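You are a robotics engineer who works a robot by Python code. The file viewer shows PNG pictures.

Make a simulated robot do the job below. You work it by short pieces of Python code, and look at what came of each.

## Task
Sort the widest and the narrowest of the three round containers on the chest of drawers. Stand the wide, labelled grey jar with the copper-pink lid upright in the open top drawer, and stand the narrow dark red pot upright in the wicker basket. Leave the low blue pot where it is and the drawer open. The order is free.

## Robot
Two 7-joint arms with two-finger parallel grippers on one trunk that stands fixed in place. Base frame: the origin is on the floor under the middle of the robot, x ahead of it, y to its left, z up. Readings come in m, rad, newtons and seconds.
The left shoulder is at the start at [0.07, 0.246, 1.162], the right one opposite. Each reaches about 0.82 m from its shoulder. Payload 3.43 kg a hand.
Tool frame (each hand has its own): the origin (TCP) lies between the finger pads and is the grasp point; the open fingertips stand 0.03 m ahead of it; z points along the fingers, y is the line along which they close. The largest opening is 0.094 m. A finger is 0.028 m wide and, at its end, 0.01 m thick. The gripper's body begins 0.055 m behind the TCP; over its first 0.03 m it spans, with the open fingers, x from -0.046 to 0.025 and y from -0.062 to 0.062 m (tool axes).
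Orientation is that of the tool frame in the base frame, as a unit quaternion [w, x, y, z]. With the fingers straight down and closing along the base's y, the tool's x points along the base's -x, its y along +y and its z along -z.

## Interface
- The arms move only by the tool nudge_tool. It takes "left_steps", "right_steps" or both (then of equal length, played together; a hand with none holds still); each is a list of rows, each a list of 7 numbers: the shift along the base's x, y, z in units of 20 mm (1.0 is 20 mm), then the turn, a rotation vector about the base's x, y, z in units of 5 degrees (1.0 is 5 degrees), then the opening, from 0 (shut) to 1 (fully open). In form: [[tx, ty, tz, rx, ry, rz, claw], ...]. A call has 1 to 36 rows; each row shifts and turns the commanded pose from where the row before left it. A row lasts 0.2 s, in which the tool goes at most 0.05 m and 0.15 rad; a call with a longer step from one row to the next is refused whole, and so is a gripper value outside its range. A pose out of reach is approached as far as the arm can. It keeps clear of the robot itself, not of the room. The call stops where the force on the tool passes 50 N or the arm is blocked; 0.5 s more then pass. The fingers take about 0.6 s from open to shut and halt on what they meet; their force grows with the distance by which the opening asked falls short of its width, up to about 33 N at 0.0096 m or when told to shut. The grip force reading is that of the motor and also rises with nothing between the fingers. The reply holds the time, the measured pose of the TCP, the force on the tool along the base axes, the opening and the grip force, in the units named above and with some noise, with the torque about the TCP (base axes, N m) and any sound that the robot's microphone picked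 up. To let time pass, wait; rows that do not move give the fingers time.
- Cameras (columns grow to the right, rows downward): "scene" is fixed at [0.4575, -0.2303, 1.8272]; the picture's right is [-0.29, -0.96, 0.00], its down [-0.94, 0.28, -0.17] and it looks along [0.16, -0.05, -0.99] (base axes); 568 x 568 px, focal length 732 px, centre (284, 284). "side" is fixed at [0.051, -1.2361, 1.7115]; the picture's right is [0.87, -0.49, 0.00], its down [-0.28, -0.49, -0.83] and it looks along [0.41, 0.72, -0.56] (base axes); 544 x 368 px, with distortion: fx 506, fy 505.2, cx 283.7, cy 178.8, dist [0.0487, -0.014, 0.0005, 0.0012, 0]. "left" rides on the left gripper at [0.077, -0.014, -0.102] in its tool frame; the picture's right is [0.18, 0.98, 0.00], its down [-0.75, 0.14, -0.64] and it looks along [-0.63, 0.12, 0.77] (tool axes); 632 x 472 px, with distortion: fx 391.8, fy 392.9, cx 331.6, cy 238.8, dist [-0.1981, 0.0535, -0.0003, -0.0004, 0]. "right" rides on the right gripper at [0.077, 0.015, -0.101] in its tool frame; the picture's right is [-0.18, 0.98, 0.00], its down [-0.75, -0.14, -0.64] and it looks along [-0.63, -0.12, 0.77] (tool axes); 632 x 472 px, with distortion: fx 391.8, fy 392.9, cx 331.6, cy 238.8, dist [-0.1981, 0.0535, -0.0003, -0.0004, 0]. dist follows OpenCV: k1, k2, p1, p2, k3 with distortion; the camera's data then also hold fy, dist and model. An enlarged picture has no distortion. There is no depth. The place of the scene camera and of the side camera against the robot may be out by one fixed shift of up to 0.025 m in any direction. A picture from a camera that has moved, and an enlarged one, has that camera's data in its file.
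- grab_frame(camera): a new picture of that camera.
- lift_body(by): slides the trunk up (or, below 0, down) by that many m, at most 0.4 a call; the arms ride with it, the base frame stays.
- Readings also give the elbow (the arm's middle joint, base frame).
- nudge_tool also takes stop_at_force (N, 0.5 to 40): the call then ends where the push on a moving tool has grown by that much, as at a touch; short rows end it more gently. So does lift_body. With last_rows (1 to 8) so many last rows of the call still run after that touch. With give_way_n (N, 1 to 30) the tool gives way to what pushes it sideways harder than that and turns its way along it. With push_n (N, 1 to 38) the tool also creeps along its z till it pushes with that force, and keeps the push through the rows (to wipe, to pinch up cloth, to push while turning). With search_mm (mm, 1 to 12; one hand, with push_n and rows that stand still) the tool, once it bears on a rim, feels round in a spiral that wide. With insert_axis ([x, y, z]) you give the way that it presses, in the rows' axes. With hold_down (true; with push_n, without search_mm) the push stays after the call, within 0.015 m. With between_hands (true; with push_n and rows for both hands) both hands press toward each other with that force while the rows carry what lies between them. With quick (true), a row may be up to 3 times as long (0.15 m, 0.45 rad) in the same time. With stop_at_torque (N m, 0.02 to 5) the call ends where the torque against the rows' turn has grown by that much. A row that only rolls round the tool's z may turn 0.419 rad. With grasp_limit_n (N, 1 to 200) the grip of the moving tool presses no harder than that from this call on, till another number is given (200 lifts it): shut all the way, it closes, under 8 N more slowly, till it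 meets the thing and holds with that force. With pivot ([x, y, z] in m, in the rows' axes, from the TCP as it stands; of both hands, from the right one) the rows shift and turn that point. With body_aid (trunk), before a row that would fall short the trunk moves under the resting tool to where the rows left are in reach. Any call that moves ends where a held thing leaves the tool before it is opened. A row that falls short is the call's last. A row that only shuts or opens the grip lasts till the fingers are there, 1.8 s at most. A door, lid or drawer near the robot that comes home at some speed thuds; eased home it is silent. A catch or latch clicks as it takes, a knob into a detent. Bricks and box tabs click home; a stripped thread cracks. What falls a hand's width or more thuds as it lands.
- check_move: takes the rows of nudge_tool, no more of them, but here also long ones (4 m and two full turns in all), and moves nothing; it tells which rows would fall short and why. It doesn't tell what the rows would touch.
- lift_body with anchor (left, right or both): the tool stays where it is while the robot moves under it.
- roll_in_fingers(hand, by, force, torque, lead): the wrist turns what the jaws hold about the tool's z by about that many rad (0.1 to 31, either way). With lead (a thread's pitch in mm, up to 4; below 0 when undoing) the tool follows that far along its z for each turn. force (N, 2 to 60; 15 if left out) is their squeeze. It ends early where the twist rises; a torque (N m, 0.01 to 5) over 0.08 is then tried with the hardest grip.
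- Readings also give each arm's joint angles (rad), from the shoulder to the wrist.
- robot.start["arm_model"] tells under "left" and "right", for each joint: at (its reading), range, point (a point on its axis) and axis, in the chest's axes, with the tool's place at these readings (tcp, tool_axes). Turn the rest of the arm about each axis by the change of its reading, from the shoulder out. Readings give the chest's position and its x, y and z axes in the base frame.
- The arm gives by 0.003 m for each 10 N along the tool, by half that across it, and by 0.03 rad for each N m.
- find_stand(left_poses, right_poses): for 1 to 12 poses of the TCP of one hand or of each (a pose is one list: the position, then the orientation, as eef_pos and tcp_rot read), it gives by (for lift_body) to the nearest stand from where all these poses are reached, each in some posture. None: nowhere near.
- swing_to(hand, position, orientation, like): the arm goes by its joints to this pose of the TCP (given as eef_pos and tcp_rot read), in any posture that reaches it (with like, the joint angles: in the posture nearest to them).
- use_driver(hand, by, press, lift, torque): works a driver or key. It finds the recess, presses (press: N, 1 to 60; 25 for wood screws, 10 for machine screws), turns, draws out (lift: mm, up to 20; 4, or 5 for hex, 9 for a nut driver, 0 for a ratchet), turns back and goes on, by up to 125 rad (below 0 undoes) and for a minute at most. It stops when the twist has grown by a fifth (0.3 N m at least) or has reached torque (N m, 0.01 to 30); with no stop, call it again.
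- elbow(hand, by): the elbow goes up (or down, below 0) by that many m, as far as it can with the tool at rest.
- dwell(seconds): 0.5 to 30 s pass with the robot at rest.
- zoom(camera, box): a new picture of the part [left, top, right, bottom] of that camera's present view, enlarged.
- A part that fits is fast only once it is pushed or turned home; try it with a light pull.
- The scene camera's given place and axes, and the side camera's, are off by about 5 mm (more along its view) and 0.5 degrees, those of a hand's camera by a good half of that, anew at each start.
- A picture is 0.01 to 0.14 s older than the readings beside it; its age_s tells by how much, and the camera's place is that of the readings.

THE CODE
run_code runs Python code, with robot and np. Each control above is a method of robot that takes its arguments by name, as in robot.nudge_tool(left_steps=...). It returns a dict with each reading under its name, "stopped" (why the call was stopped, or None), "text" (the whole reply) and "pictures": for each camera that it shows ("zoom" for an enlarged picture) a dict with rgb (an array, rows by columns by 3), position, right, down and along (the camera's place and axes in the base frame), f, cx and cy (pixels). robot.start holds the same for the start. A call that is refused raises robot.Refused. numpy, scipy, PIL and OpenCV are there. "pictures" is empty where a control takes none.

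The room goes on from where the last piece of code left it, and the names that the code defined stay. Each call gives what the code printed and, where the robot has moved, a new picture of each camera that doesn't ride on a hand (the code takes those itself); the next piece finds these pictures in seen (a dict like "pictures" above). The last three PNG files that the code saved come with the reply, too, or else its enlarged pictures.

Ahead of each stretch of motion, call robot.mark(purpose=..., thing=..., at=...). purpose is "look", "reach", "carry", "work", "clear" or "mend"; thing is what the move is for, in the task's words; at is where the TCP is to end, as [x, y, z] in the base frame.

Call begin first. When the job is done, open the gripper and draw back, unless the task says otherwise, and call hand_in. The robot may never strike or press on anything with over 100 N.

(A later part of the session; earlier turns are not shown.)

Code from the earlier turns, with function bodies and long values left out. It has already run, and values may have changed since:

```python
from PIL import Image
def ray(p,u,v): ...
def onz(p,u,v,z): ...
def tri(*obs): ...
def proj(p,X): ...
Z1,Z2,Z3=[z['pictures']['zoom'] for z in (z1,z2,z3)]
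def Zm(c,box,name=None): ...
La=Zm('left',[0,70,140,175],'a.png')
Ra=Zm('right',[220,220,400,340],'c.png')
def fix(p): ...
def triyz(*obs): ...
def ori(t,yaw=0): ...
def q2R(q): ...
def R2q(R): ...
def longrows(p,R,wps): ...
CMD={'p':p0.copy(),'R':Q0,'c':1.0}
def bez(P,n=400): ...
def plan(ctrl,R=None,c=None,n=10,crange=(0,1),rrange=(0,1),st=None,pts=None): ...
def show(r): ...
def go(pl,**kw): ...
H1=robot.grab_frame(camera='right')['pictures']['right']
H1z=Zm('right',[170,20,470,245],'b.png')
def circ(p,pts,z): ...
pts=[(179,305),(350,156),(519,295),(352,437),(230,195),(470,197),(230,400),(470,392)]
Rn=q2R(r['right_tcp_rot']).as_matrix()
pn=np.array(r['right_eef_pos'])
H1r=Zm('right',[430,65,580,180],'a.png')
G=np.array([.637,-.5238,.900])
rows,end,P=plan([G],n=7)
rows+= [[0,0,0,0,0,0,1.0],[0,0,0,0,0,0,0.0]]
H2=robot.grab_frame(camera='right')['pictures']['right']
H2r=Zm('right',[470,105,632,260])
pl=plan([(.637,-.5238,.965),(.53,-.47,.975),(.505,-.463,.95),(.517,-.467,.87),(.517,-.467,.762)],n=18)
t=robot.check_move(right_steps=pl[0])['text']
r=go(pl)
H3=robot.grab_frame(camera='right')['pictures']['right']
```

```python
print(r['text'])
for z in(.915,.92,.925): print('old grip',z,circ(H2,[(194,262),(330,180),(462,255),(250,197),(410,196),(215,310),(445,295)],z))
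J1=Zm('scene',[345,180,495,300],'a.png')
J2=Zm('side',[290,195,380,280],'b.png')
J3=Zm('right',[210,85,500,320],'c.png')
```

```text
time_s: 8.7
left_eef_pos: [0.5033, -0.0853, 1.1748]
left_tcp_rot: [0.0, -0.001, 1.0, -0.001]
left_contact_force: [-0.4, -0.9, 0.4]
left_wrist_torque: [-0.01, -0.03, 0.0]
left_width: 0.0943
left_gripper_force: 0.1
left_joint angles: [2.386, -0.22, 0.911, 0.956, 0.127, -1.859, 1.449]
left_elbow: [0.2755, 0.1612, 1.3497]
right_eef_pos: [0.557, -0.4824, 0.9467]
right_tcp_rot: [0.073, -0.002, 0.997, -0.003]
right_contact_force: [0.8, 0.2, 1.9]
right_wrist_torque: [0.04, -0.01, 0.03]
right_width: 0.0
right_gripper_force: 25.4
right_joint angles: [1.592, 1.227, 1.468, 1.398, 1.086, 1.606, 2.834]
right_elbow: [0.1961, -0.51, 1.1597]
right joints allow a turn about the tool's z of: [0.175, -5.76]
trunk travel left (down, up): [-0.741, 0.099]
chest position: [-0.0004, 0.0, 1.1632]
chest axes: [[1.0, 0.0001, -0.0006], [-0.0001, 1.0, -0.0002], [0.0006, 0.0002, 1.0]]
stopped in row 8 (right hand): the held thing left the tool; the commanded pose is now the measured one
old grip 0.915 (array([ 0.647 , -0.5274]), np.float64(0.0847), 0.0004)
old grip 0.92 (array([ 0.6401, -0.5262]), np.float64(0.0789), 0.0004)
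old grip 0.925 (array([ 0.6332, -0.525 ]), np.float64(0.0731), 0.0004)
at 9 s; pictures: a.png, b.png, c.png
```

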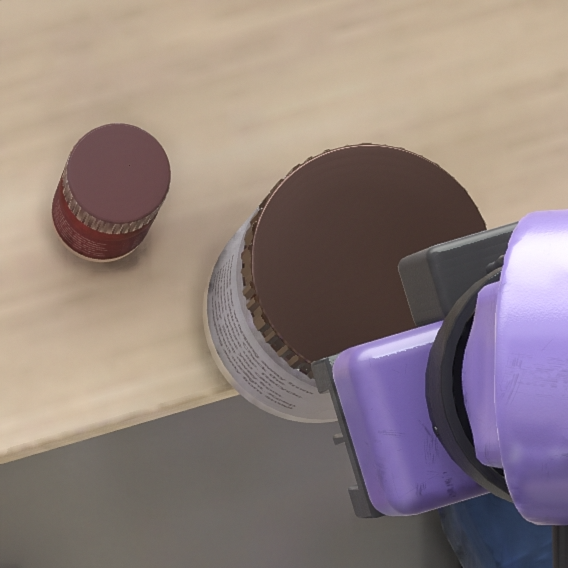

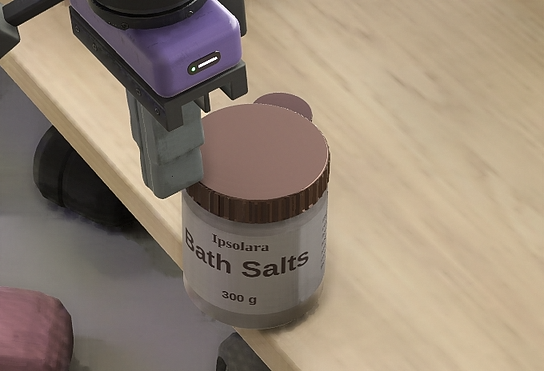

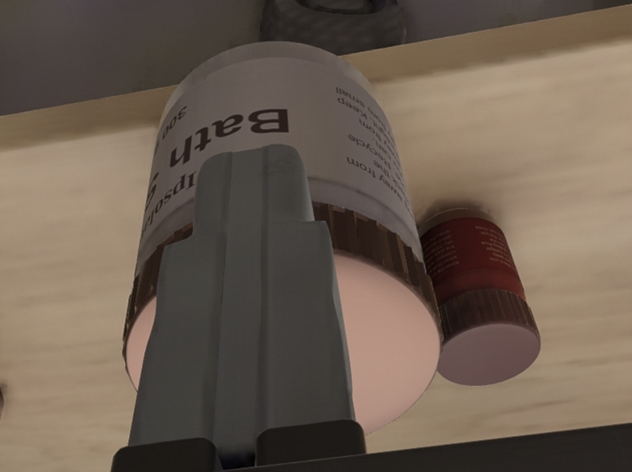

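```python
print('scene',circ(fix(J1),[(252,258),(368,145),(485,228),(285,180),(450,177),(275,330),(305,360)],.919))
print('side',circ(fix(J2),[(329,150),(255,103),(255,198),(310,118),(310,182),(205,186)],.919))
for z in(.917,.92,.923):print('hand',z,circ(J3,[(125,352),(140,312),(340,254),(400,275),(440,345),(420,398),(368,433),(135,390)],z))
for z in (.877,.88,.883):
    print('red',z,circ(J3,[(437,358),(490,322),(540,345),(485,385),(455,332),(522,373)],z),circ(H2r,[(228,375),(300,305),(400,279),(473,320),(420,392),(300,439)],z),circ(H1r,[(222,340),(290,275),(365,254),(438,315),(400,385),(337,428)],z))
print('red scene',circ(fix(J1),[(65,172),(118,124),(170,175),(118,223)],.880))
print('edge',onz(H3,450,112,.823),onz(H3,200,148,.823),onz(H2,500,28,.823))
# overlay of the old grip's fingers in the hand picture
print(ray(H2,0,0)[0])
```

```text
scene (array([ 0.6088, -0.4853]), np.float64(0.0796), 0.0002)
side (array([ 0.6091, -0.4814]), np.float64(0.0823), 0.0011)
hand 0.917 (array([ 0.6189, -0.4882]), np.float64(0.0825), 0.0005)
hand 0.92 (array([ 0.615 , -0.4877]), np.float64(0.0804), 0.0005)
hand 0.923 (array([ 0.6111, -0.4872]), np.float64(0.0783), 0.0005)
red 0.877 (array([ 0.6793, -0.4249]), np.float64(0.036), 0.0004) (array([ 0.68  , -0.4226]), np.float64(0.0358), 0.0003) (array([ 0.6784, -0.4232]), np.float64(0.0352), 0.0002)
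red 0.88 (array([ 0.6752, -0.4257]), np.float64(0.0353), 0.0004) (array([ 0.6763, -0.4249]), np.float64(0.0349), 0.0003) (array([ 0.676 , -0.4247]), np.float64(0.0346), 0.0002)
red 0.883 (array([ 0.6712, -0.4266]), np.float64(0.0346), 0.0004) (array([ 0.6727, -0.4273]), np.float64(0.0339), 0.0003) (array([ 0.6736, -0.4261]), np.float64(0.0341), 0.0002)
red scene (array([ 0.6707, -0.4221]), np.float64(0.0359), 0.0002)
edge [ 0.60025121 -0.41281654  0.823     ] [ 0.5956406  -0.57448882  0.823     ] [ 0.6105986  -0.44391146  0.823     ]
[ 0.5459 -0.51    0.9883]
at 9 s; pictures: none, as the robot has not moved
```

```python
CMD.update(p=np.array(r['right_eef_pos']),R=q2R(r['right_tcp_rot']),c=0.0)
G=np.array([.6125,-.4850,.889]);Rj=ori(2)
pl=plan([(.552,-.4835,.985),(.612,-.485,.99),(.612,-.485,.955),G],R=Rj,c=1.0,n=14,crange=(0,.13))
print(np.c_[pl[2][1:].round(3),np.array(pl[0])[:,6].round(2)])
t=robot.check_move(right_steps=pl[0])['text'];print(t);assert t.startswith('every')
robot.mark(purpose='mend',thing='wide grey jar, gripped anew after it slipped',at=G.tolist())
r=go(pl)
H4=robot.grab_frame(camera='right')['pictures']['right'];Image.fromarray(H4['rgb']).save('a.png')
J2=Zm('side',[290,195,380,280],'b.png')
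```

```text
[[ 0.557 -0.483  0.951  0.22 ]
 [ 0.558 -0.483  0.958  0.59 ]
 [ 0.562 -0.483  0.966  1.   ]
 [ 0.57  -0.484  0.973  1.   ]
 [ 0.583 -0.484  0.975  1.   ]
 [ 0.595 -0.485  0.97   1.   ]
 [ 0.604 -0.485  0.959  1.   ]
 [ 0.608 -0.485  0.946  1.   ]
 [ 0.611 -0.485  0.933  1.   ]
 [ 0.612 -0.485  0.92   1.   ]
 [ 0.612 -0.485  0.909  1.   ]
 [ 0.612 -0.485  0.9    1.   ]
 [ 0.612 -0.485  0.893  1.   ]
 [ 0.612 -0.485  0.889  1.   ]]
every row is in reach
{'stopped': None, 'time_s': 12.0, 'left_eef_pos': [0.5029, -0.0858, 1.175], 'right_eef_pos': [0.6128, -0.4854, 0.8875], 'right_tcp_rot': [0.021, 0.001, 1.0, 0.002], 'right_contact_force': [0.3, -0.5, -0.7], 'right_wrist_torque': [-0.01, 0.03, 0.02], 'right_width': 0.0939, 'right_gripper_force': 0.1, 'right_joint angles': [1.475, 0.876, 1.447, 0.859, 1.182, 1.6, 2.644], 'right_elbow': [0.2785, -0.449, 1.137], "right joints allow a turn about the tool's z of": [0.349, -5.585], 'chest position': [-0.0008, -0.0005, 1.1632]}
at 12 s; pictures: scene, side, a.png, b.png
```

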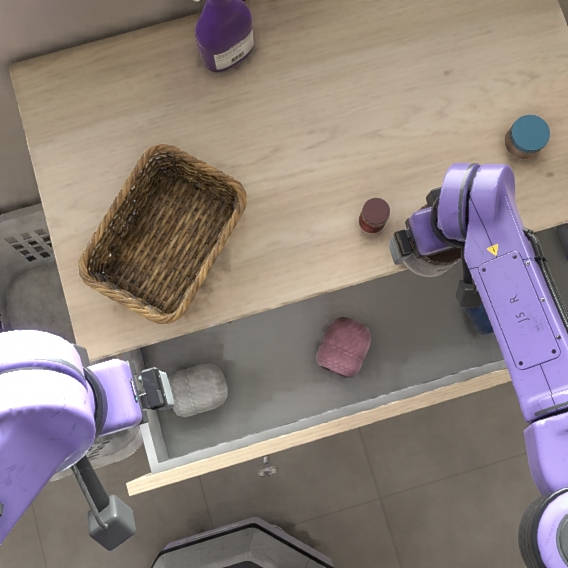

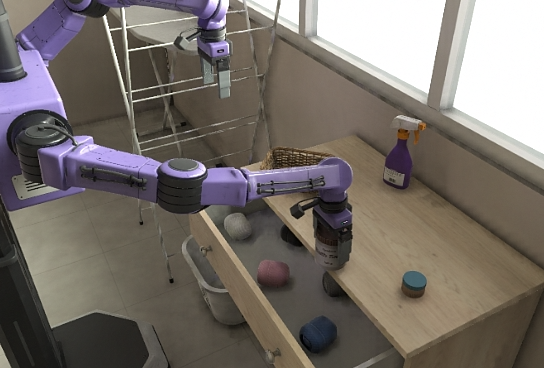

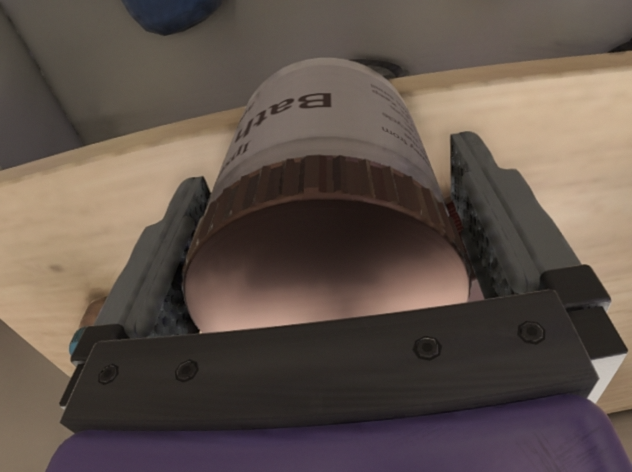

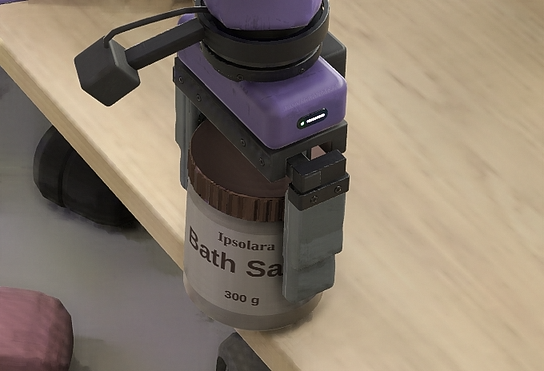

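```python
def ony(p,u,v,y):
    o,d=ray(p,u,v);return (o+d*(y-o[1])/d[1]).round(4)
print('finger',ony(fix(J2),309,296,-.5424),'jar axis',ony(fix(J2),255,250,-.4854))
lid=[(184,285),(215,225),(270,203),(330,196),(400,207),(450,245),(470,285),(198,328)]
for z in(.918,.92,.922):print(z,circ(H4,lid,z))
c=circ(H4,lid,.92)[0];assert abs(c[0]-.003-.6128)<.005
robot.mark(purpose='mend',thing='wide grey jar, gripped anew and lifted',at=[.6125,-.485,.905])
rows=[[0,0,0,0,0,0,0.0],[0,0,0,0,0,0,0.0]]+[[0,0,d,0,0,0,0.0] for d in (.08,.16,.2,.2,.16)]+[[0,0,0,0,0,0,0.0]]*3
r=go((rows,{'p':CMD['p']+[0,0,.016],'R':CMD['R'],'c':0.0},None))
H5=robot.grab_frame(camera='right')['pictures']['right'];Image.fromarray(H5['rgb']).save('a.png')
J2=Zm('side',[290,195,380,280],'b.png')
```

```text
finger [ 0.6083 -0.5424  0.8602] jar axis [ 0.6124 -0.4854  0.8464]
0.918 (array([ 0.6189, -0.4886]), np.float64(0.0799), 0.0004)
0.92 (array([ 0.6163, -0.488 ]), np.float64(0.0776), 0.0004)
0.922 (array([ 0.6137, -0.4875]), np.float64(0.0752), 0.0004)
{'stopped': None, 'time_s': 14.3, 'left_eef_pos': [0.5037, -0.0845, 1.1763], 'right_eef_pos': [0.6125, -0.4866, 0.9051], 'right_tcp_rot': [0.02, 0.001, 1.0, 0.002], 'right_contact_force': [-0.2, -0.3, -0.3], 'right_mean force': [0.21, -0.06, -1.14], 'right_wrist_torque': [0.0, 0.01, 0.03], 'right_width': 0.0813, 'right_gripper_force': 33.3, 'right_joint angles': [1.51, 0.883, 1.438, 0.871, 1.171, 1.637, 2.634], 'right_elbow': [0.2791, -0.448, 1.1452], "right joints allow a turn about the tool's z of": [0.349, -5.585], 'chest position': [-0.0007, -0.0006, 1.1632]}
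at 14 s; pictures: scene, side, a.png, b.png
```

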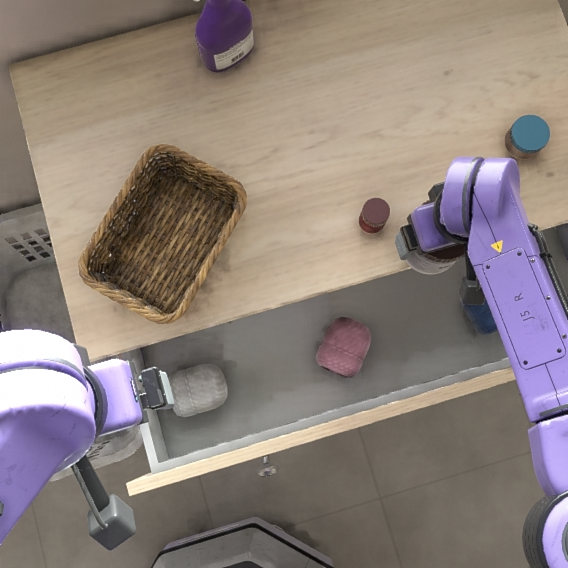

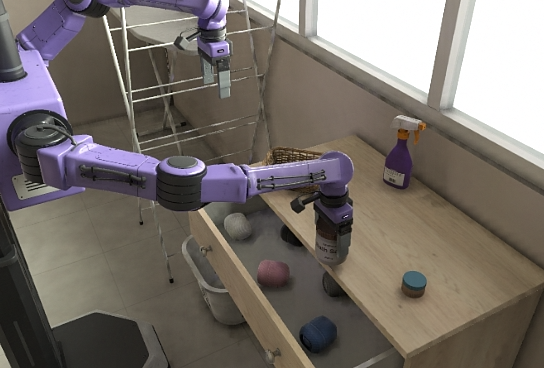

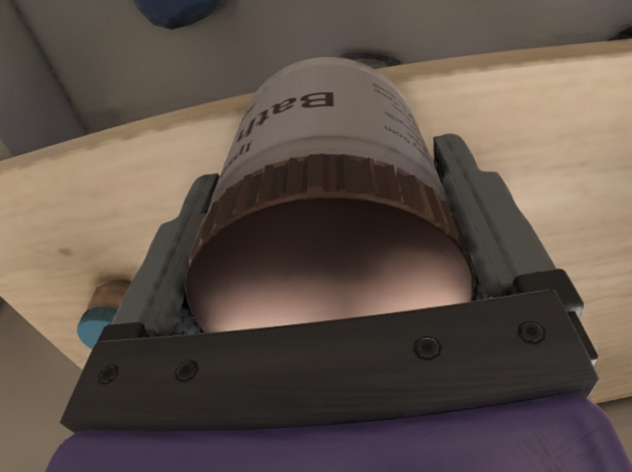

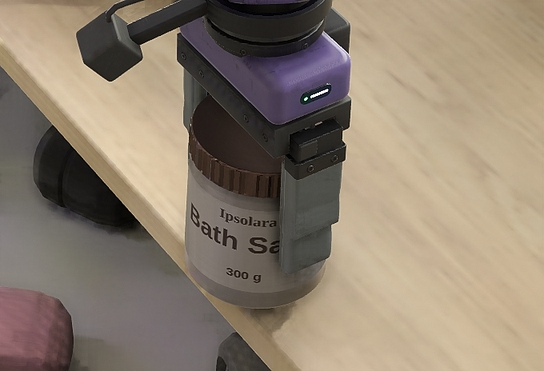

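```python
pl=plan([(.56,-.476,.925),(.505,-.465,.935),(.517,-.467,.87),(.517,-.467,.750)],n=18)
print(pl[2].round(3))
assert all(p[2]>0.90 for p in pl[2] if p[0]>0.538)
t=robot.check_move(right_steps=pl[0]+[[0,0,-1,0,0,0,0]])['text'];print(t);assert t.startswith('every')
robot.mark(purpose='carry',thing='wide grey jar, into the open top drawer',at=[.517,-.467,.735])
r=go(pl)
H6=robot.grab_frame(camera='right')['pictures']['right'];Image.fromarray(H6['rgb']).save('a.png')
Sz=Zm('side',[210,200,380,360],'b.png')
```

```text
[[ 0.612 -0.485  0.905]
 [ 0.608 -0.484  0.907]
 [ 0.6   -0.483  0.909]
 [ 0.59  -0.481  0.913]
 [ 0.578 -0.479  0.916]
 [ 0.563 -0.476  0.918]
 [ 0.547 -0.473  0.916]
 [ 0.532 -0.47   0.907]
 [ 0.523 -0.468  0.891]
 [ 0.519 -0.468  0.873]
 [ 0.517 -0.467  0.854]
 [ 0.516 -0.467  0.836]
 [ 0.516 -0.467  0.818]
 [ 0.516 -0.467  0.802]
 [ 0.517 -0.467  0.787]
 [ 0.517 -0.467  0.774]
 [ 0.517 -0.467  0.763]
 [ 0.517 -0.467  0.755]
 [ 0.517 -0.467  0.75 ]]
every row is in reach
{'stopped': None, 'time_s': 18.4, 'left_eef_pos': [0.5037, -0.0845, 1.1764], 'right_eef_pos': [0.5182, -0.4675, 0.7505], 'right_tcp_rot': [0.017, 0.001, 1.0, 0.003], 'right_contact_force': [-0.3, 0.0, -1.1], 'right_wrist_torque': [0.03, 0.0, -0.02], 'right_width': 0.0812, 'right_gripper_force': 32.9, 'right_joint angles': [1.216, 1.098, 1.41, 1.26, 1.222, 1.215, 2.986], 'right_elbow': [0.217, -0.4908, 1.0989], "right joints allow a turn about the tool's z of": [0.0, -5.934], 'chest position': [0.0014, -0.0019, 1.1617]}
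at 18 s; pictures: scene, side, a.png, b.png
```

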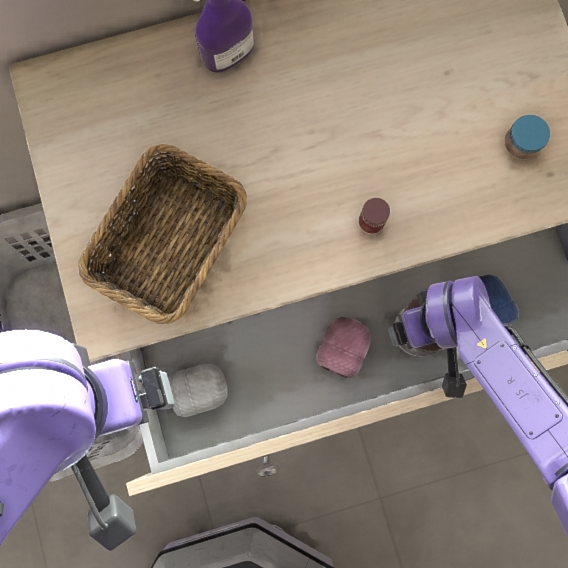

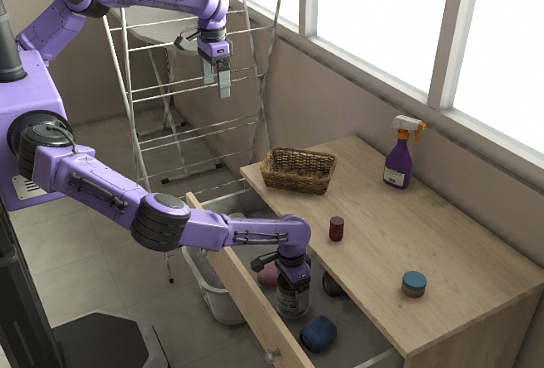

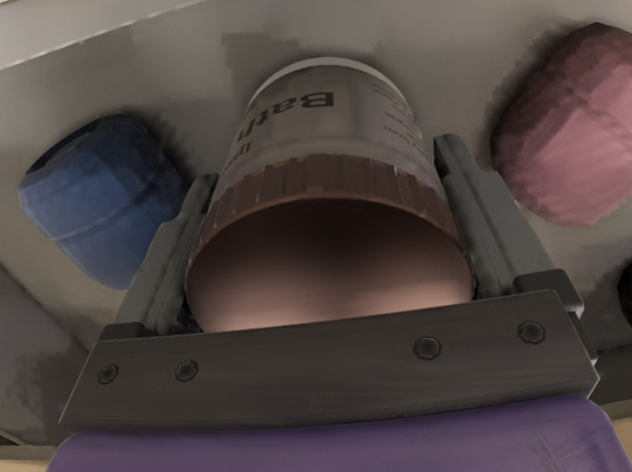

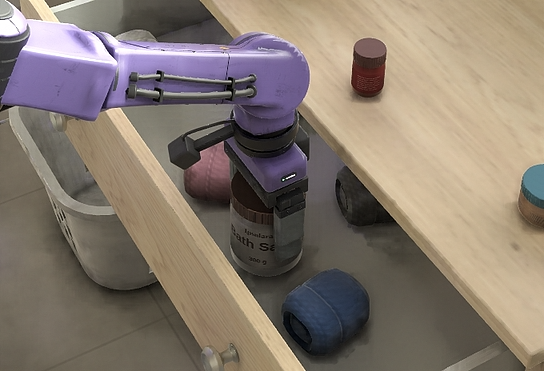

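```python
rows=[[0,0,-d,0,0,y,0.0] for d,y in [(.2,.15),(.2,.15),(.15,.1),(.1,0),(.08,0),(.08,0),(.08,0),(.08,0),(.08,0),(.08,0)]]
t=robot.check_move(right_steps=rows)['text'];print(t);assert t.startswith('every')
r=go((rows,{'p':CMD['p']+[0,0,sum(x[2] for x in rows)*.02],'R':ori(2,2)},None),stop_at_force=3)
H7=robot.grab_frame(camera='right')['pictures']['right'];Image.fromarray(H7['rgb']).save('a.png')
Sz=Zm('side',[235,230,355,350],'b.png')
```

```text
every row is in reach
{'stopped': "stopped in row 7 (right hand): the force on the tool changed by as much as was asked; the commanded pose now lies on the row's line, as far along as the tool got", 'time_s': 20.2, 'left_eef_pos': [0.5039, -0.0845, 1.1762], 'right_eef_pos': [0.517, -0.4698, 0.7358], 'right_tcp_rot': [0.02, -0.018, 1.0, 0.002], 'right_contact_force': [0.3, 0.2, -2.4], 'right_wrist_torque': [0.02, 0.0, 0.01], 'right_width': 0.0812, 'right_gripper_force': 32.5, 'right_joint angles': [1.189, 1.079, 1.407, 1.227, 1.241, 1.171, 2.953], 'right_elbow': [0.217, -0.4861, 1.0954], "right joints allow a turn about the tool's z of": [0.0, -5.934], 'chest position': [0.0016, -0.0019, 1.1616]}
at 20 s; pictures: scene, side, a.png, b.png
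```

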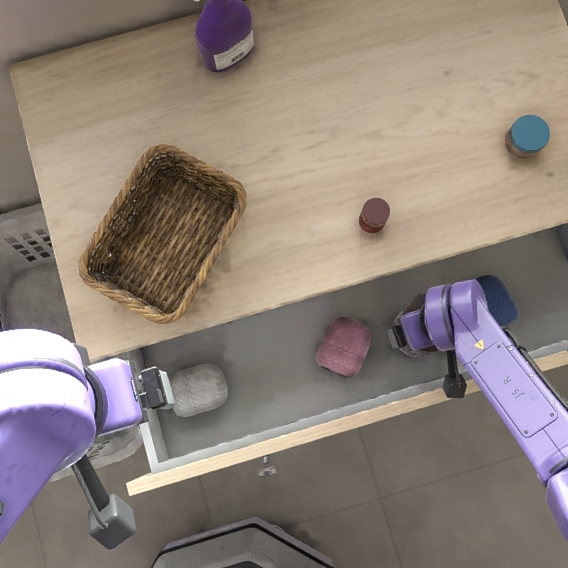

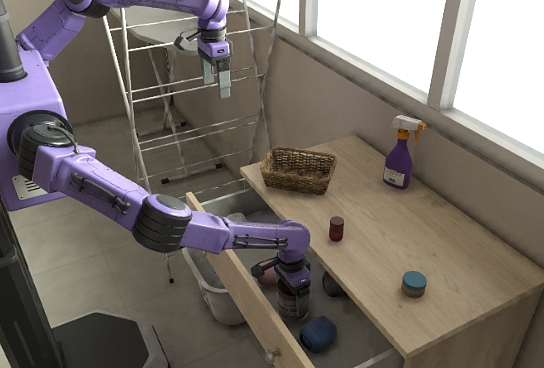

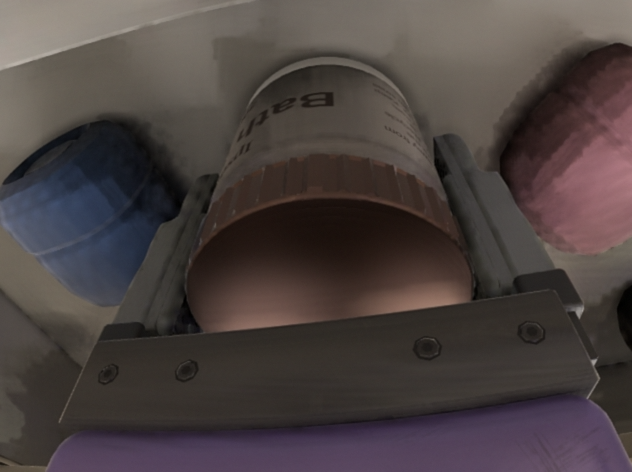

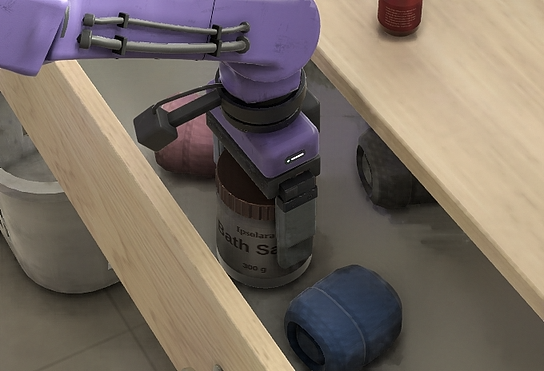

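```python
print(CMD['p'])
for t,y1,y2 in [(15,0,0),(18,0,0),(20,0,0),(20,0,10),(22,0,10),(25,0,15)]:
    x=robot.check_move(right_steps=longrows(CMD['p'],CMD['R'],[((.517,-.469,.86),ori(2,2),1),((.56,-.45,.94),ori(t/2,y1),1),((.65,-.4235,.93),ori(t,y1),.7),((.673,-.4235,.866),ori(t,y1),.7),((.673,-.40,.96),ori(t,y1),.4),((.72,-.153,.96),ori(t,y2),.4),((.72,-.153,.868),ori(t,y2),.4),((.68,-.16,.98),ori(t,y2),.6)]))
    print(t,y1,y2,x['text'])
```

```text
[ 0.517  -0.4698  0.7358]
15 0 0 every row is in reach
18 0 0 every row is in reach
20 0 0 every row is in reach
20 0 10 every row is in reach
22 0 10 every row is in reach
25 0 15 every row is in reach
at 20 s; pictures: scene, side
```

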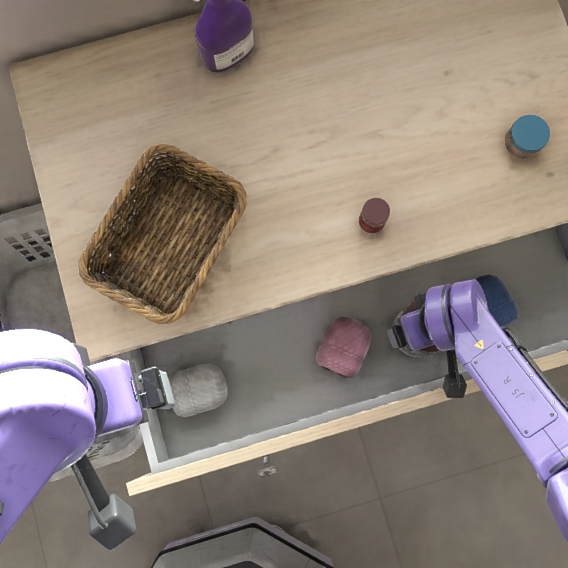

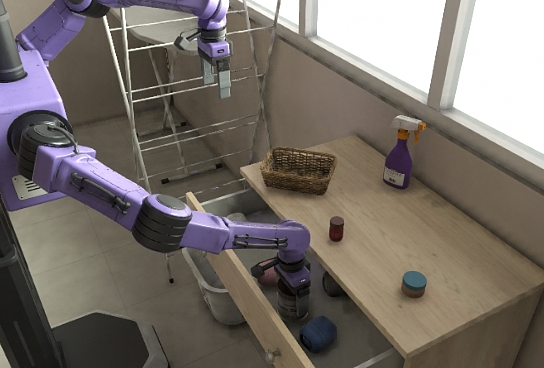

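```python
robot.mark(purpose='clear',thing='wide grey jar in the drawer',at=[.517,-.469,.82])
CMD['c']=1.0
rows,end,P=plan([(.517,-.4695,.82)],n=6)
rows=[[0,0,0,0,0,0,1.0]]+rows
r=go((rows,end,P))
assert not r['stopped']
H8=robot.grab_frame(camera='right')['pictures']['right'];Image.fromarray(H8['rgb']).save('a.png')
Rp=ori(18,2);Gp=np.array([.673,-.4235,.866]);pre=Gp-0.07*Rp.as_matrix()[:,2]
pl=plan([(.517,-.468,.92),(.60,-.43,.965),pre],R=Rp,c=0.7,n=10,rrange=(.1,1),crange=(.2,.9))
robot.mark(purpose='reach',thing='narrow dark red pot',at=Gp.tolist())
r=go(pl)
H9=robot.grab_frame(camera='right')['pictures']['right']
H9z=Zm('right',[215,60,455,240],'b.png')
Sz=Zm('side',[255,170,405,340],'c.png')
print(CMD['p'])
```

```text
{'stopped': None, 'time_s': 22.3, 'left_eef_pos': [0.5035, -0.0843, 1.1764], 'right_eef_pos': [0.5171, -0.4679, 0.8199], 'right_tcp_rot': [0.021, -0.017, 1.0, 0.003], 'right_contact_force': [-0.4, -0.3, -0.3], 'right_wrist_torque': [0.02, 0.02, 0.02], 'right_width': 0.094, 'right_gripper_force': 0.2, 'right_joint angles': [1.372, 1.201, 1.396, 1.408, 1.162, 1.374, 2.936], 'right_elbow': [0.1985, -0.5038, 1.1296], "right joints allow a turn about the tool's z of": [0.0, -5.934], 'chest position': [0.0012, -0.0017, 1.1617]}
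{'stopped': None, 'time_s': 24.8, 'left_eef_pos': [0.5037, -0.0843, 1.1764], 'right_eef_pos': [0.6516, -0.4199, 0.9336], 'right_tcp_rot': [0.156, -0.017, 0.988, 0.002], 'right_contact_force': [0.3, -0.4, 0.1], 'right_wrist_torque': [0.0, -0.01, 0.02], 'right_width': 0.0667, 'right_gripper_force': 0.0, 'right_joint angles': [1.529, 0.953, 1.492, 1.169, 1.147, 1.356, 2.957], 'right_elbow': [0.2633, -0.4679, 1.1522], "right joints allow a turn about the tool's z of": [0.0, -5.934], 'chest position': [0.0014, -0.0017, 1.1617]}
[ 0.65138199 -0.42425492  0.93257396]
at 25 s; pictures: scene, side, a.png, b.png, c.png
```

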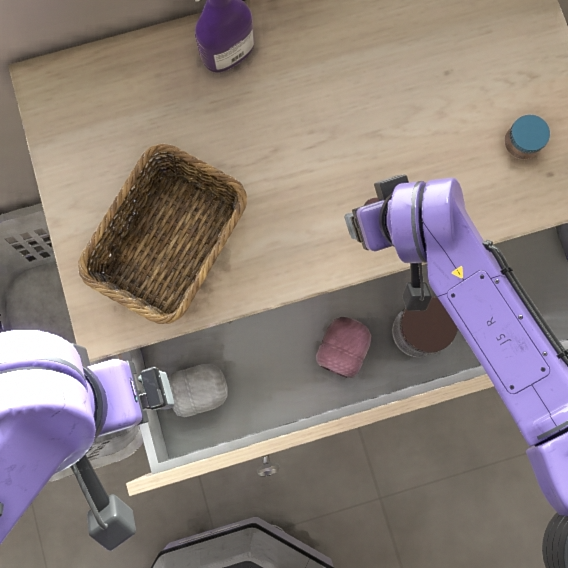

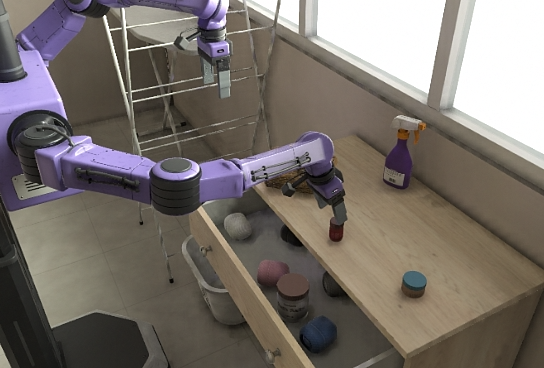

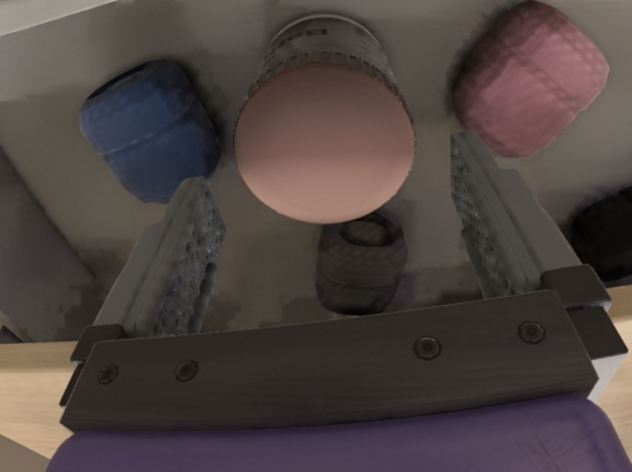

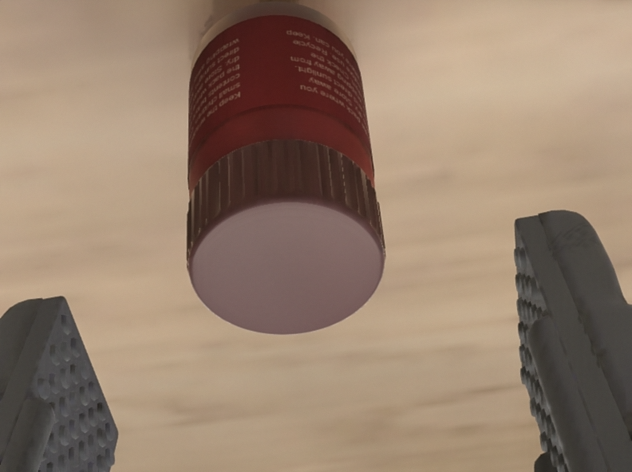

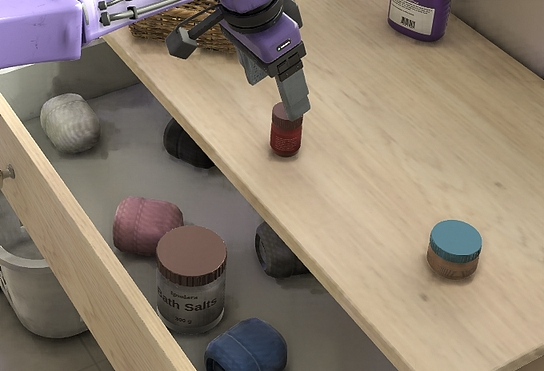

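```python
CMD['p']=CMD['p']+[0,.0028,0]
for z in(.876,.879,.882):print(z,circ(H9z,[(188,268),(285,197),(385,258),(288,334),(215,220),(355,216),(215,312),(360,306)],z))
for z in(.763,.766,.769):print('jar',z,circ(H8,[(235,150),(325,63),(414,140),(325,223),(260,90),(388,86),(260,200),(390,197)],z))
```

```text
0.876 (array([ 0.6807, -0.4258]), np.float64(0.0364), 0.0002)
0.879 (array([ 0.6776, -0.4255]), np.float64(0.0355), 0.0002)
0.882 (array([ 0.6745, -0.4251]), np.float64(0.0347), 0.0002)
jar 0.763 (array([ 0.5247, -0.47  ]), np.float64(0.0814), 0.0004)
jar 0.766 (array([ 0.523 , -0.4697]), np.float64(0.0799), 0.0004)
jar 0.769 (array([ 0.5212, -0.4695]), np.float64(0.0783), 0.0004)
at 25 s; pictures: none, as the robot has not moved
```

```python
Gp=np.array([.672,-.4240,.864])
robot.mark(purpose='reach',thing='narrow dark red pot',at=Gp.tolist())
rows,end,P=plan([Gp],R=ori(18,4),n=7)
rows+=[[0,0,0,0,0,0,.7],[0,0,0,0,0,0,0.0]];end['c']=0.0
t=robot.check_move(right_steps=rows)['text'];print(t);assert t.startswith('every')
r=go((rows,end,P),grasp_limit_n=20)
H10=robot.grab_frame(camera='right')['pictures']['right'];Image.fromarray(H10['rgb']).save('a.png')
Sz=Zm('side',[285,175,385,260],'b.png')
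```

```text
every row is in reach
{'stopped': None, 'time_s': 28.3, 'left_eef_pos': [0.5037, -0.0844, 1.1763], 'right_eef_pos': [0.6751, -0.4262, 0.8649], 'right_tcp_rot': [0.155, -0.034, 0.987, 0.006], 'right_contact_force': [0.7, -0.5, -0.2], 'right_mean force': [0.1, 0.05, 0.04], 'right_wrist_torque': [-0.01, 0.01, -0.02], 'right_width': 0.0359, 'right_gripper_force': 19.1, 'right_joint angles': [1.393, 0.808, 1.511, 0.913, 1.243, 1.216, 2.847], 'right_elbow': [0.2869, -0.4327, 1.1168], "right joints allow a turn about the tool's z of": [0.175, -5.76], 'chest position': [0.0015, -0.0018, 1.1617]}
at 28 s; pictures: scene, side, a.png, b.png
```

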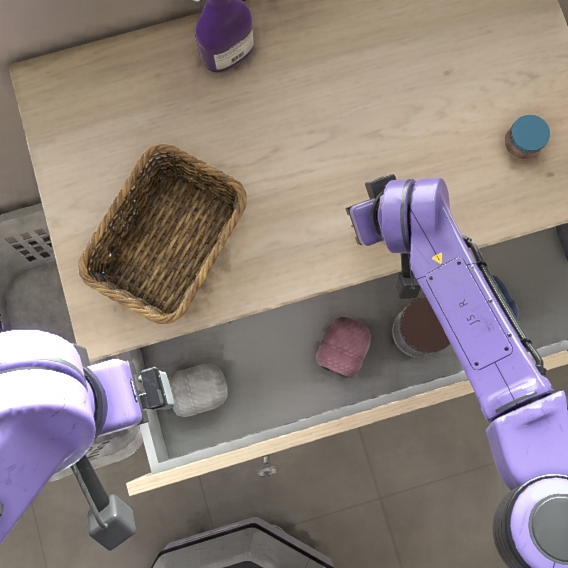

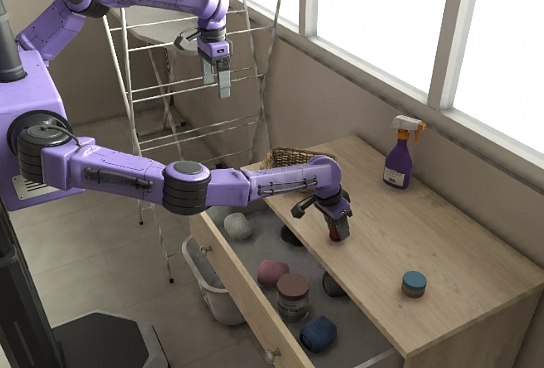

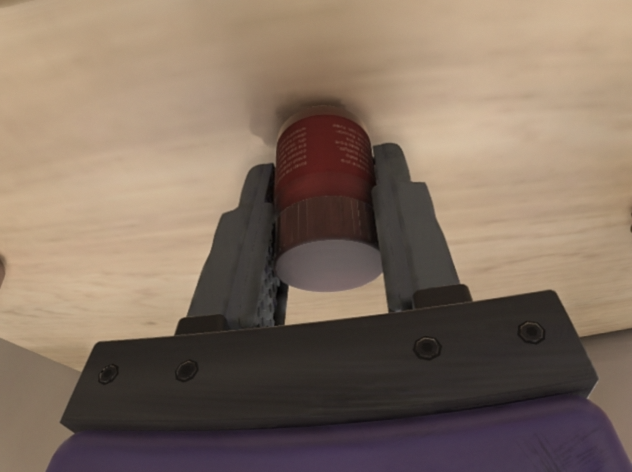

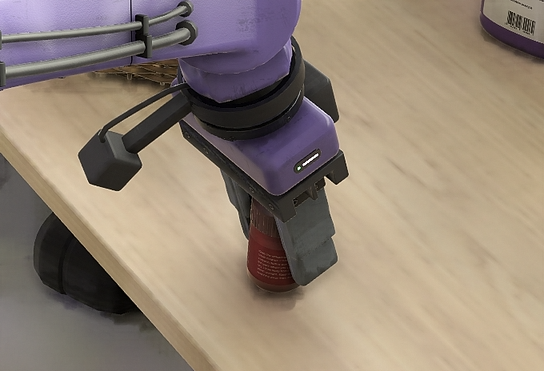

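```python
B=np.array([.720,-.153,.892])
pl=plan([(.672,-.424,.97),(.668,-.425,1.0),(.70,-.27,.975),(.718,-.15,1.0),(.720,-.153,.97),B],n=21)
print(pl[2].round(3))
assert all(p[2]>0.952 for p in pl[2] if -.34<p[1]<-.185)
t=robot.check_move(right_steps=pl[0]+[[0,0,-1.4,0,0,0,0]])['text'];print(t);assert t.startswith('every')
robot.mark(purpose='carry',thing='narrow dark red pot, into the wicker basket',at=[.720,-.153,.872])
r=go(pl)
H11=robot.grab_frame(camera='right')['pictures']['right'];Image.fromarray(H11['rgb']).save('a.png')
Sz=Zm('side',[225,105,365,215],'b.png')
```

```text
[[ 0.672 -0.424  0.864]
 [ 0.672 -0.424  0.871]
 [ 0.672 -0.424  0.882]
 [ 0.672 -0.424  0.896]
 [ 0.672 -0.422  0.913]
 [ 0.673 -0.417  0.933]
 [ 0.674 -0.406  0.952]
 [ 0.677 -0.387  0.965]
 [ 0.681 -0.363  0.974]
 [ 0.686 -0.338  0.979]
 [ 0.691 -0.311  0.982]
 [ 0.695 -0.285  0.983]
 [ 0.7   -0.258  0.982]
 [ 0.705 -0.232  0.981]
 [ 0.709 -0.207  0.977]
 [ 0.714 -0.185  0.97 ]
 [ 0.717 -0.167  0.958]
 [ 0.719 -0.157  0.941]
 [ 0.72  -0.154  0.924]
 [ 0.72  -0.153  0.91 ]
 [ 0.72  -0.153  0.899]
 [ 0.72  -0.153  0.892]]
every row is in reach
{'stopped': None, 'time_s': 33.0, 'left_eef_pos': [0.5037, -0.0843, 1.1763], 'right_eef_pos': [0.7196, -0.154, 0.891], 'right_tcp_rot': [0.158, -0.034, 0.987, 0.006], 'right_contact_force': [0.5, 0.6, -0.4], 'right_wrist_torque': [0.03, 0.02, -0.02], 'right_width': 0.0359, 'right_gripper_force': 19.1, 'right_joint angles': [1.182, 0.176, 2.215, 0.749, 0.312, 1.6, 3.025], 'right_elbow': [0.3437, -0.2763, 1.0676], "right joints allow a turn about the tool's z of": [0.0, -6.283], 'chest position': [0.0014, -0.0017, 1.1617]}
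at 33 s; pictures: scene, side, a.png, b.png
```

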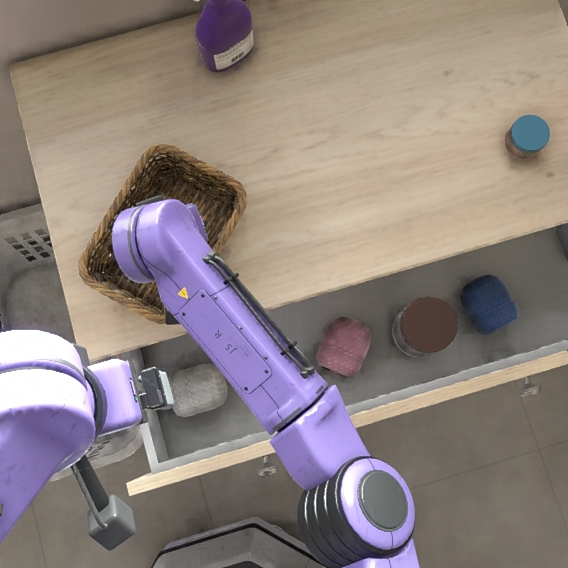

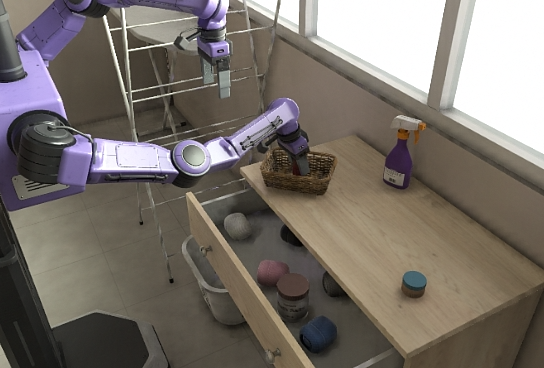

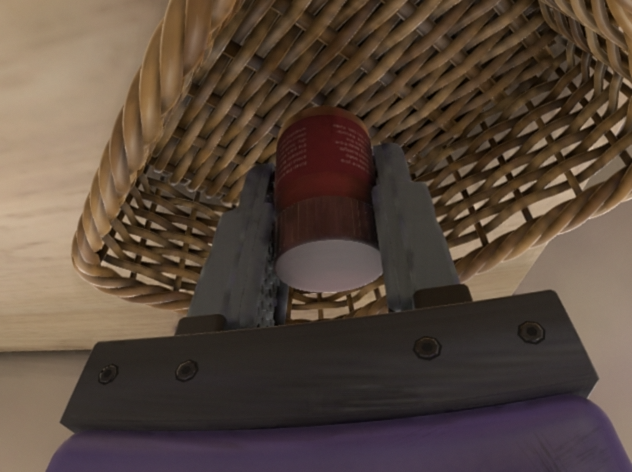

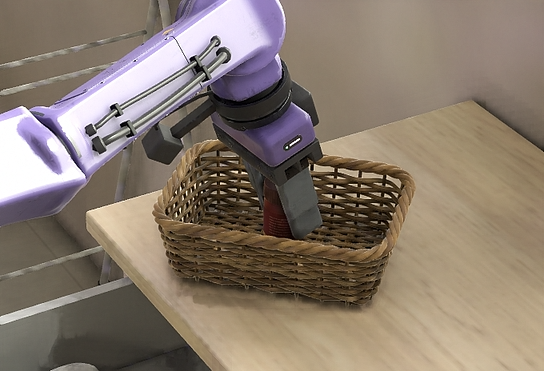

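```python
rows=[[0,0,-d,0,0,y,0.0] for d,y in [(.2,.25),(.2,.25),(.15,.2),(.12,.1),(.1,0)]+[(.08,0)]*9]
t=robot.check_move(right_steps=rows)['text'];print(t);assert t.startswith('every')
r=go((rows,{'p':CMD['p']+[0,0,sum(x[2] for x in rows)*.02],'R':ori(18,8)},None),stop_at_force=3)
H12=robot.grab_frame(camera='right')['pictures']['right'];Image.fromarray(H12['rgb']).save('a.png')
Sz=Zm('side',[225,105,365,215],'b.png')
```

```text
every row is in reach
{'stopped': "stopped in row 10 (right hand): the force on the tool changed by as much as was asked; the commanded pose now lies on the row's line, as far along as the tool got", 'time_s': 35.4, 'left_eef_pos': [0.5035, -0.0841, 1.1764], 'right_eef_pos': [0.7198, -0.1533, 0.8734], 'right_tcp_rot': [0.157, -0.069, 0.985, 0.012], 'right_contact_force': [0.8, -0.3, 1.0], 'right_wrist_torque': [-0.01, 0.02, 0.0], 'right_width': 0.0359, 'right_gripper_force': 19.1, 'right_joint angles': [1.168, 0.159, 2.224, 0.693, 0.346, 1.539, 2.953], 'right_elbow': [0.3433, -0.2695, 1.0648], "right joints allow a turn about the tool's z of": [0.175, -6.109], 'chest position': [0.0012, -0.0015, 1.1617]}
at 35 s; pictures: scene, side, a.png, b.png
```

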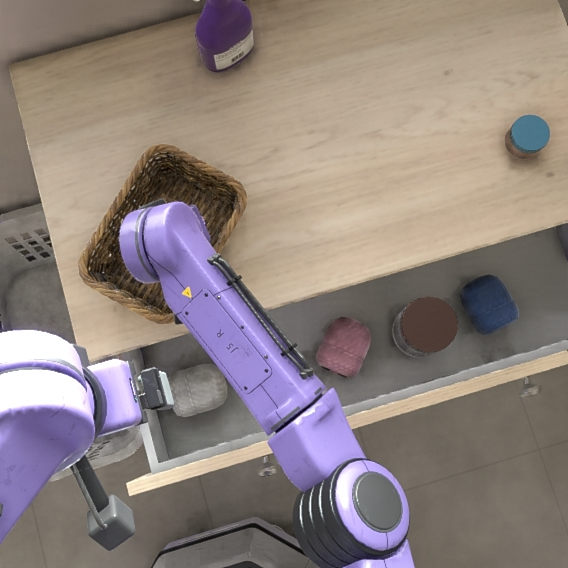

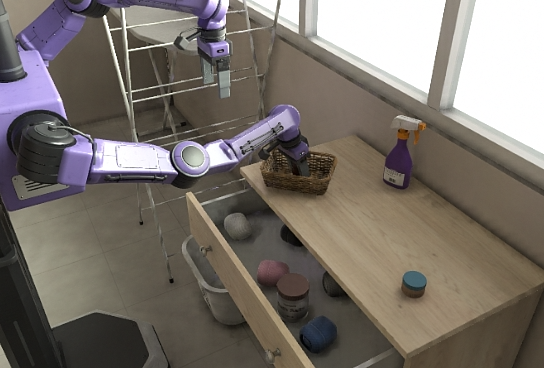

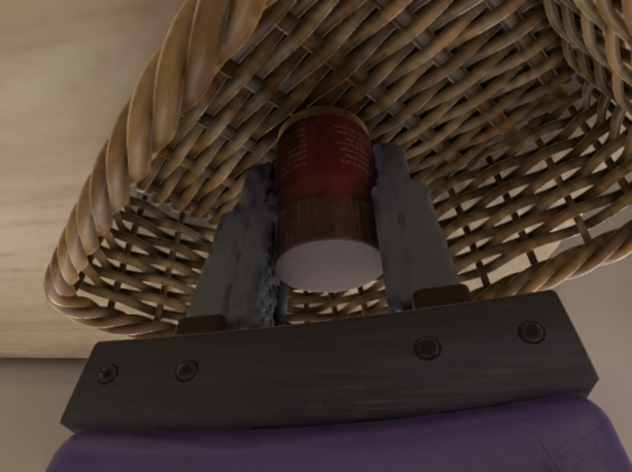

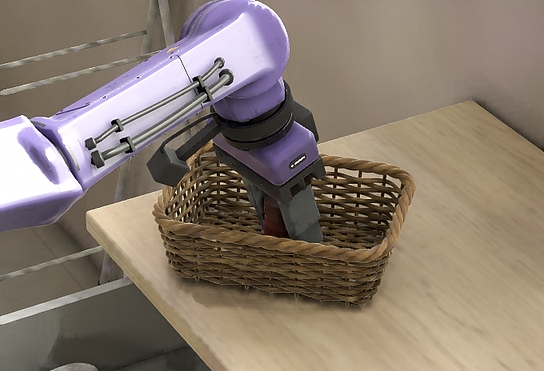

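```python
CMD['c']=0.65
p=CMD['p'];zt=CMD['R'].as_matrix()[:,2]
E=np.array([.63,-.29,1.02])
rows,end,P=plan([p-0.10*zt,p-0.16*zt,E],R=ori(14,16),c=1.0,n=12,rrange=(.3,1),crange=(.4,.9))
rows=[[0,0,0,0,0,0,.65]]+rows
print(P.round(3))
t=robot.check_move(right_steps=rows)['text'];print(t);assert t.startswith('every')
robot.mark(purpose='clear',thing='narrow dark red pot in the basket',at=E.tolist())
r=go((rows,end,P))
Fa=Zm('scene',[50,130,290,400],'a.png')
Fb=Zm('side',[225,125,355,215],'b.png')
Fc=Zm('side',[170,130,440,368],'c.png')
```

```text
[[ 0.72  -0.153  0.873]
 [ 0.717 -0.154  0.882]
 [ 0.712 -0.154  0.897]
 [ 0.706 -0.156  0.917]
 [ 0.697 -0.159  0.941]
 [ 0.687 -0.165  0.966]
 [ 0.676 -0.178  0.989]
 [ 0.664 -0.199  1.006]
 [ 0.653 -0.223  1.015]
 [ 0.645 -0.246  1.019]
 [ 0.638 -0.266  1.02 ]
 [ 0.633 -0.281  1.02 ]
 [ 0.63  -0.29   1.02 ]]
every row is in reach
{'stopped': None, 'time_s': 38.7, 'left_eef_pos': [0.5036, -0.0843, 1.1764], 'right_eef_pos': [0.6308, -0.2911, 1.0213], 'right_tcp_rot': [0.123, -0.137, 0.983, 0.019], 'right_contact_force': [0.5, 0.4, -0.8], 'right_wrist_torque': [0.02, -0.02, 0.01], 'right_width': 0.0935, 'right_gripper_force': 0.1, 'right_joint angles': [1.253, 0.764, 2.183, 1.377, 0.531, 2.028, 2.669], 'right_elbow': [0.289, -0.4291, 1.1043], "right joints allow a turn about the tool's z of": [0.524, -5.934], 'chest position': [0.0013, -0.0017, 1.1617]}
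at 39 s; pictures: scene, side, a.png, b.png, c.png
```

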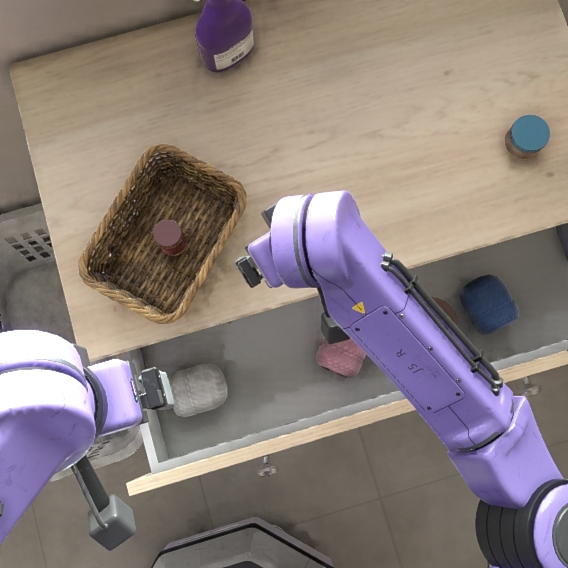

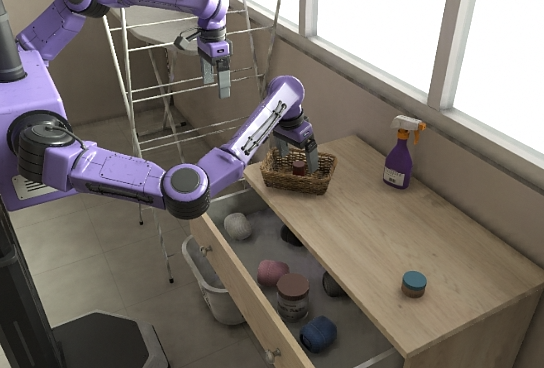

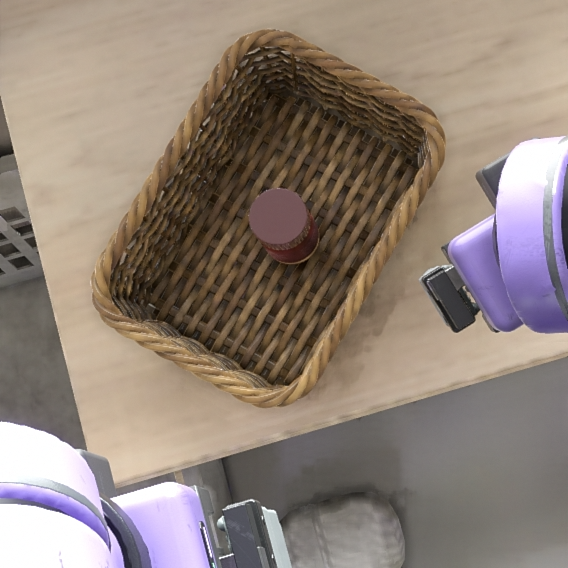

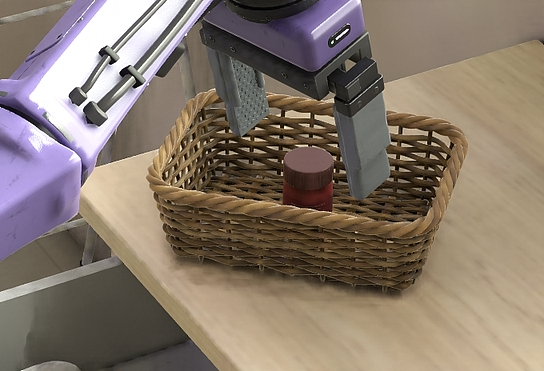

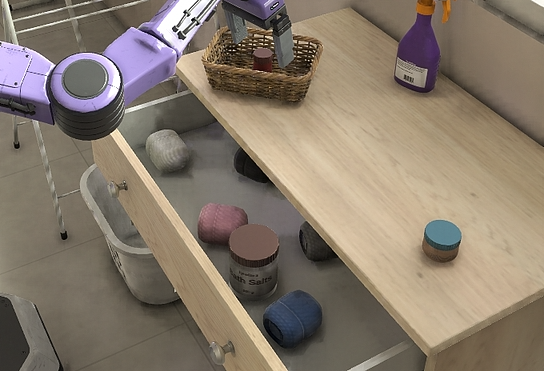

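Request:
hand_in()

```text
Handed in.
```

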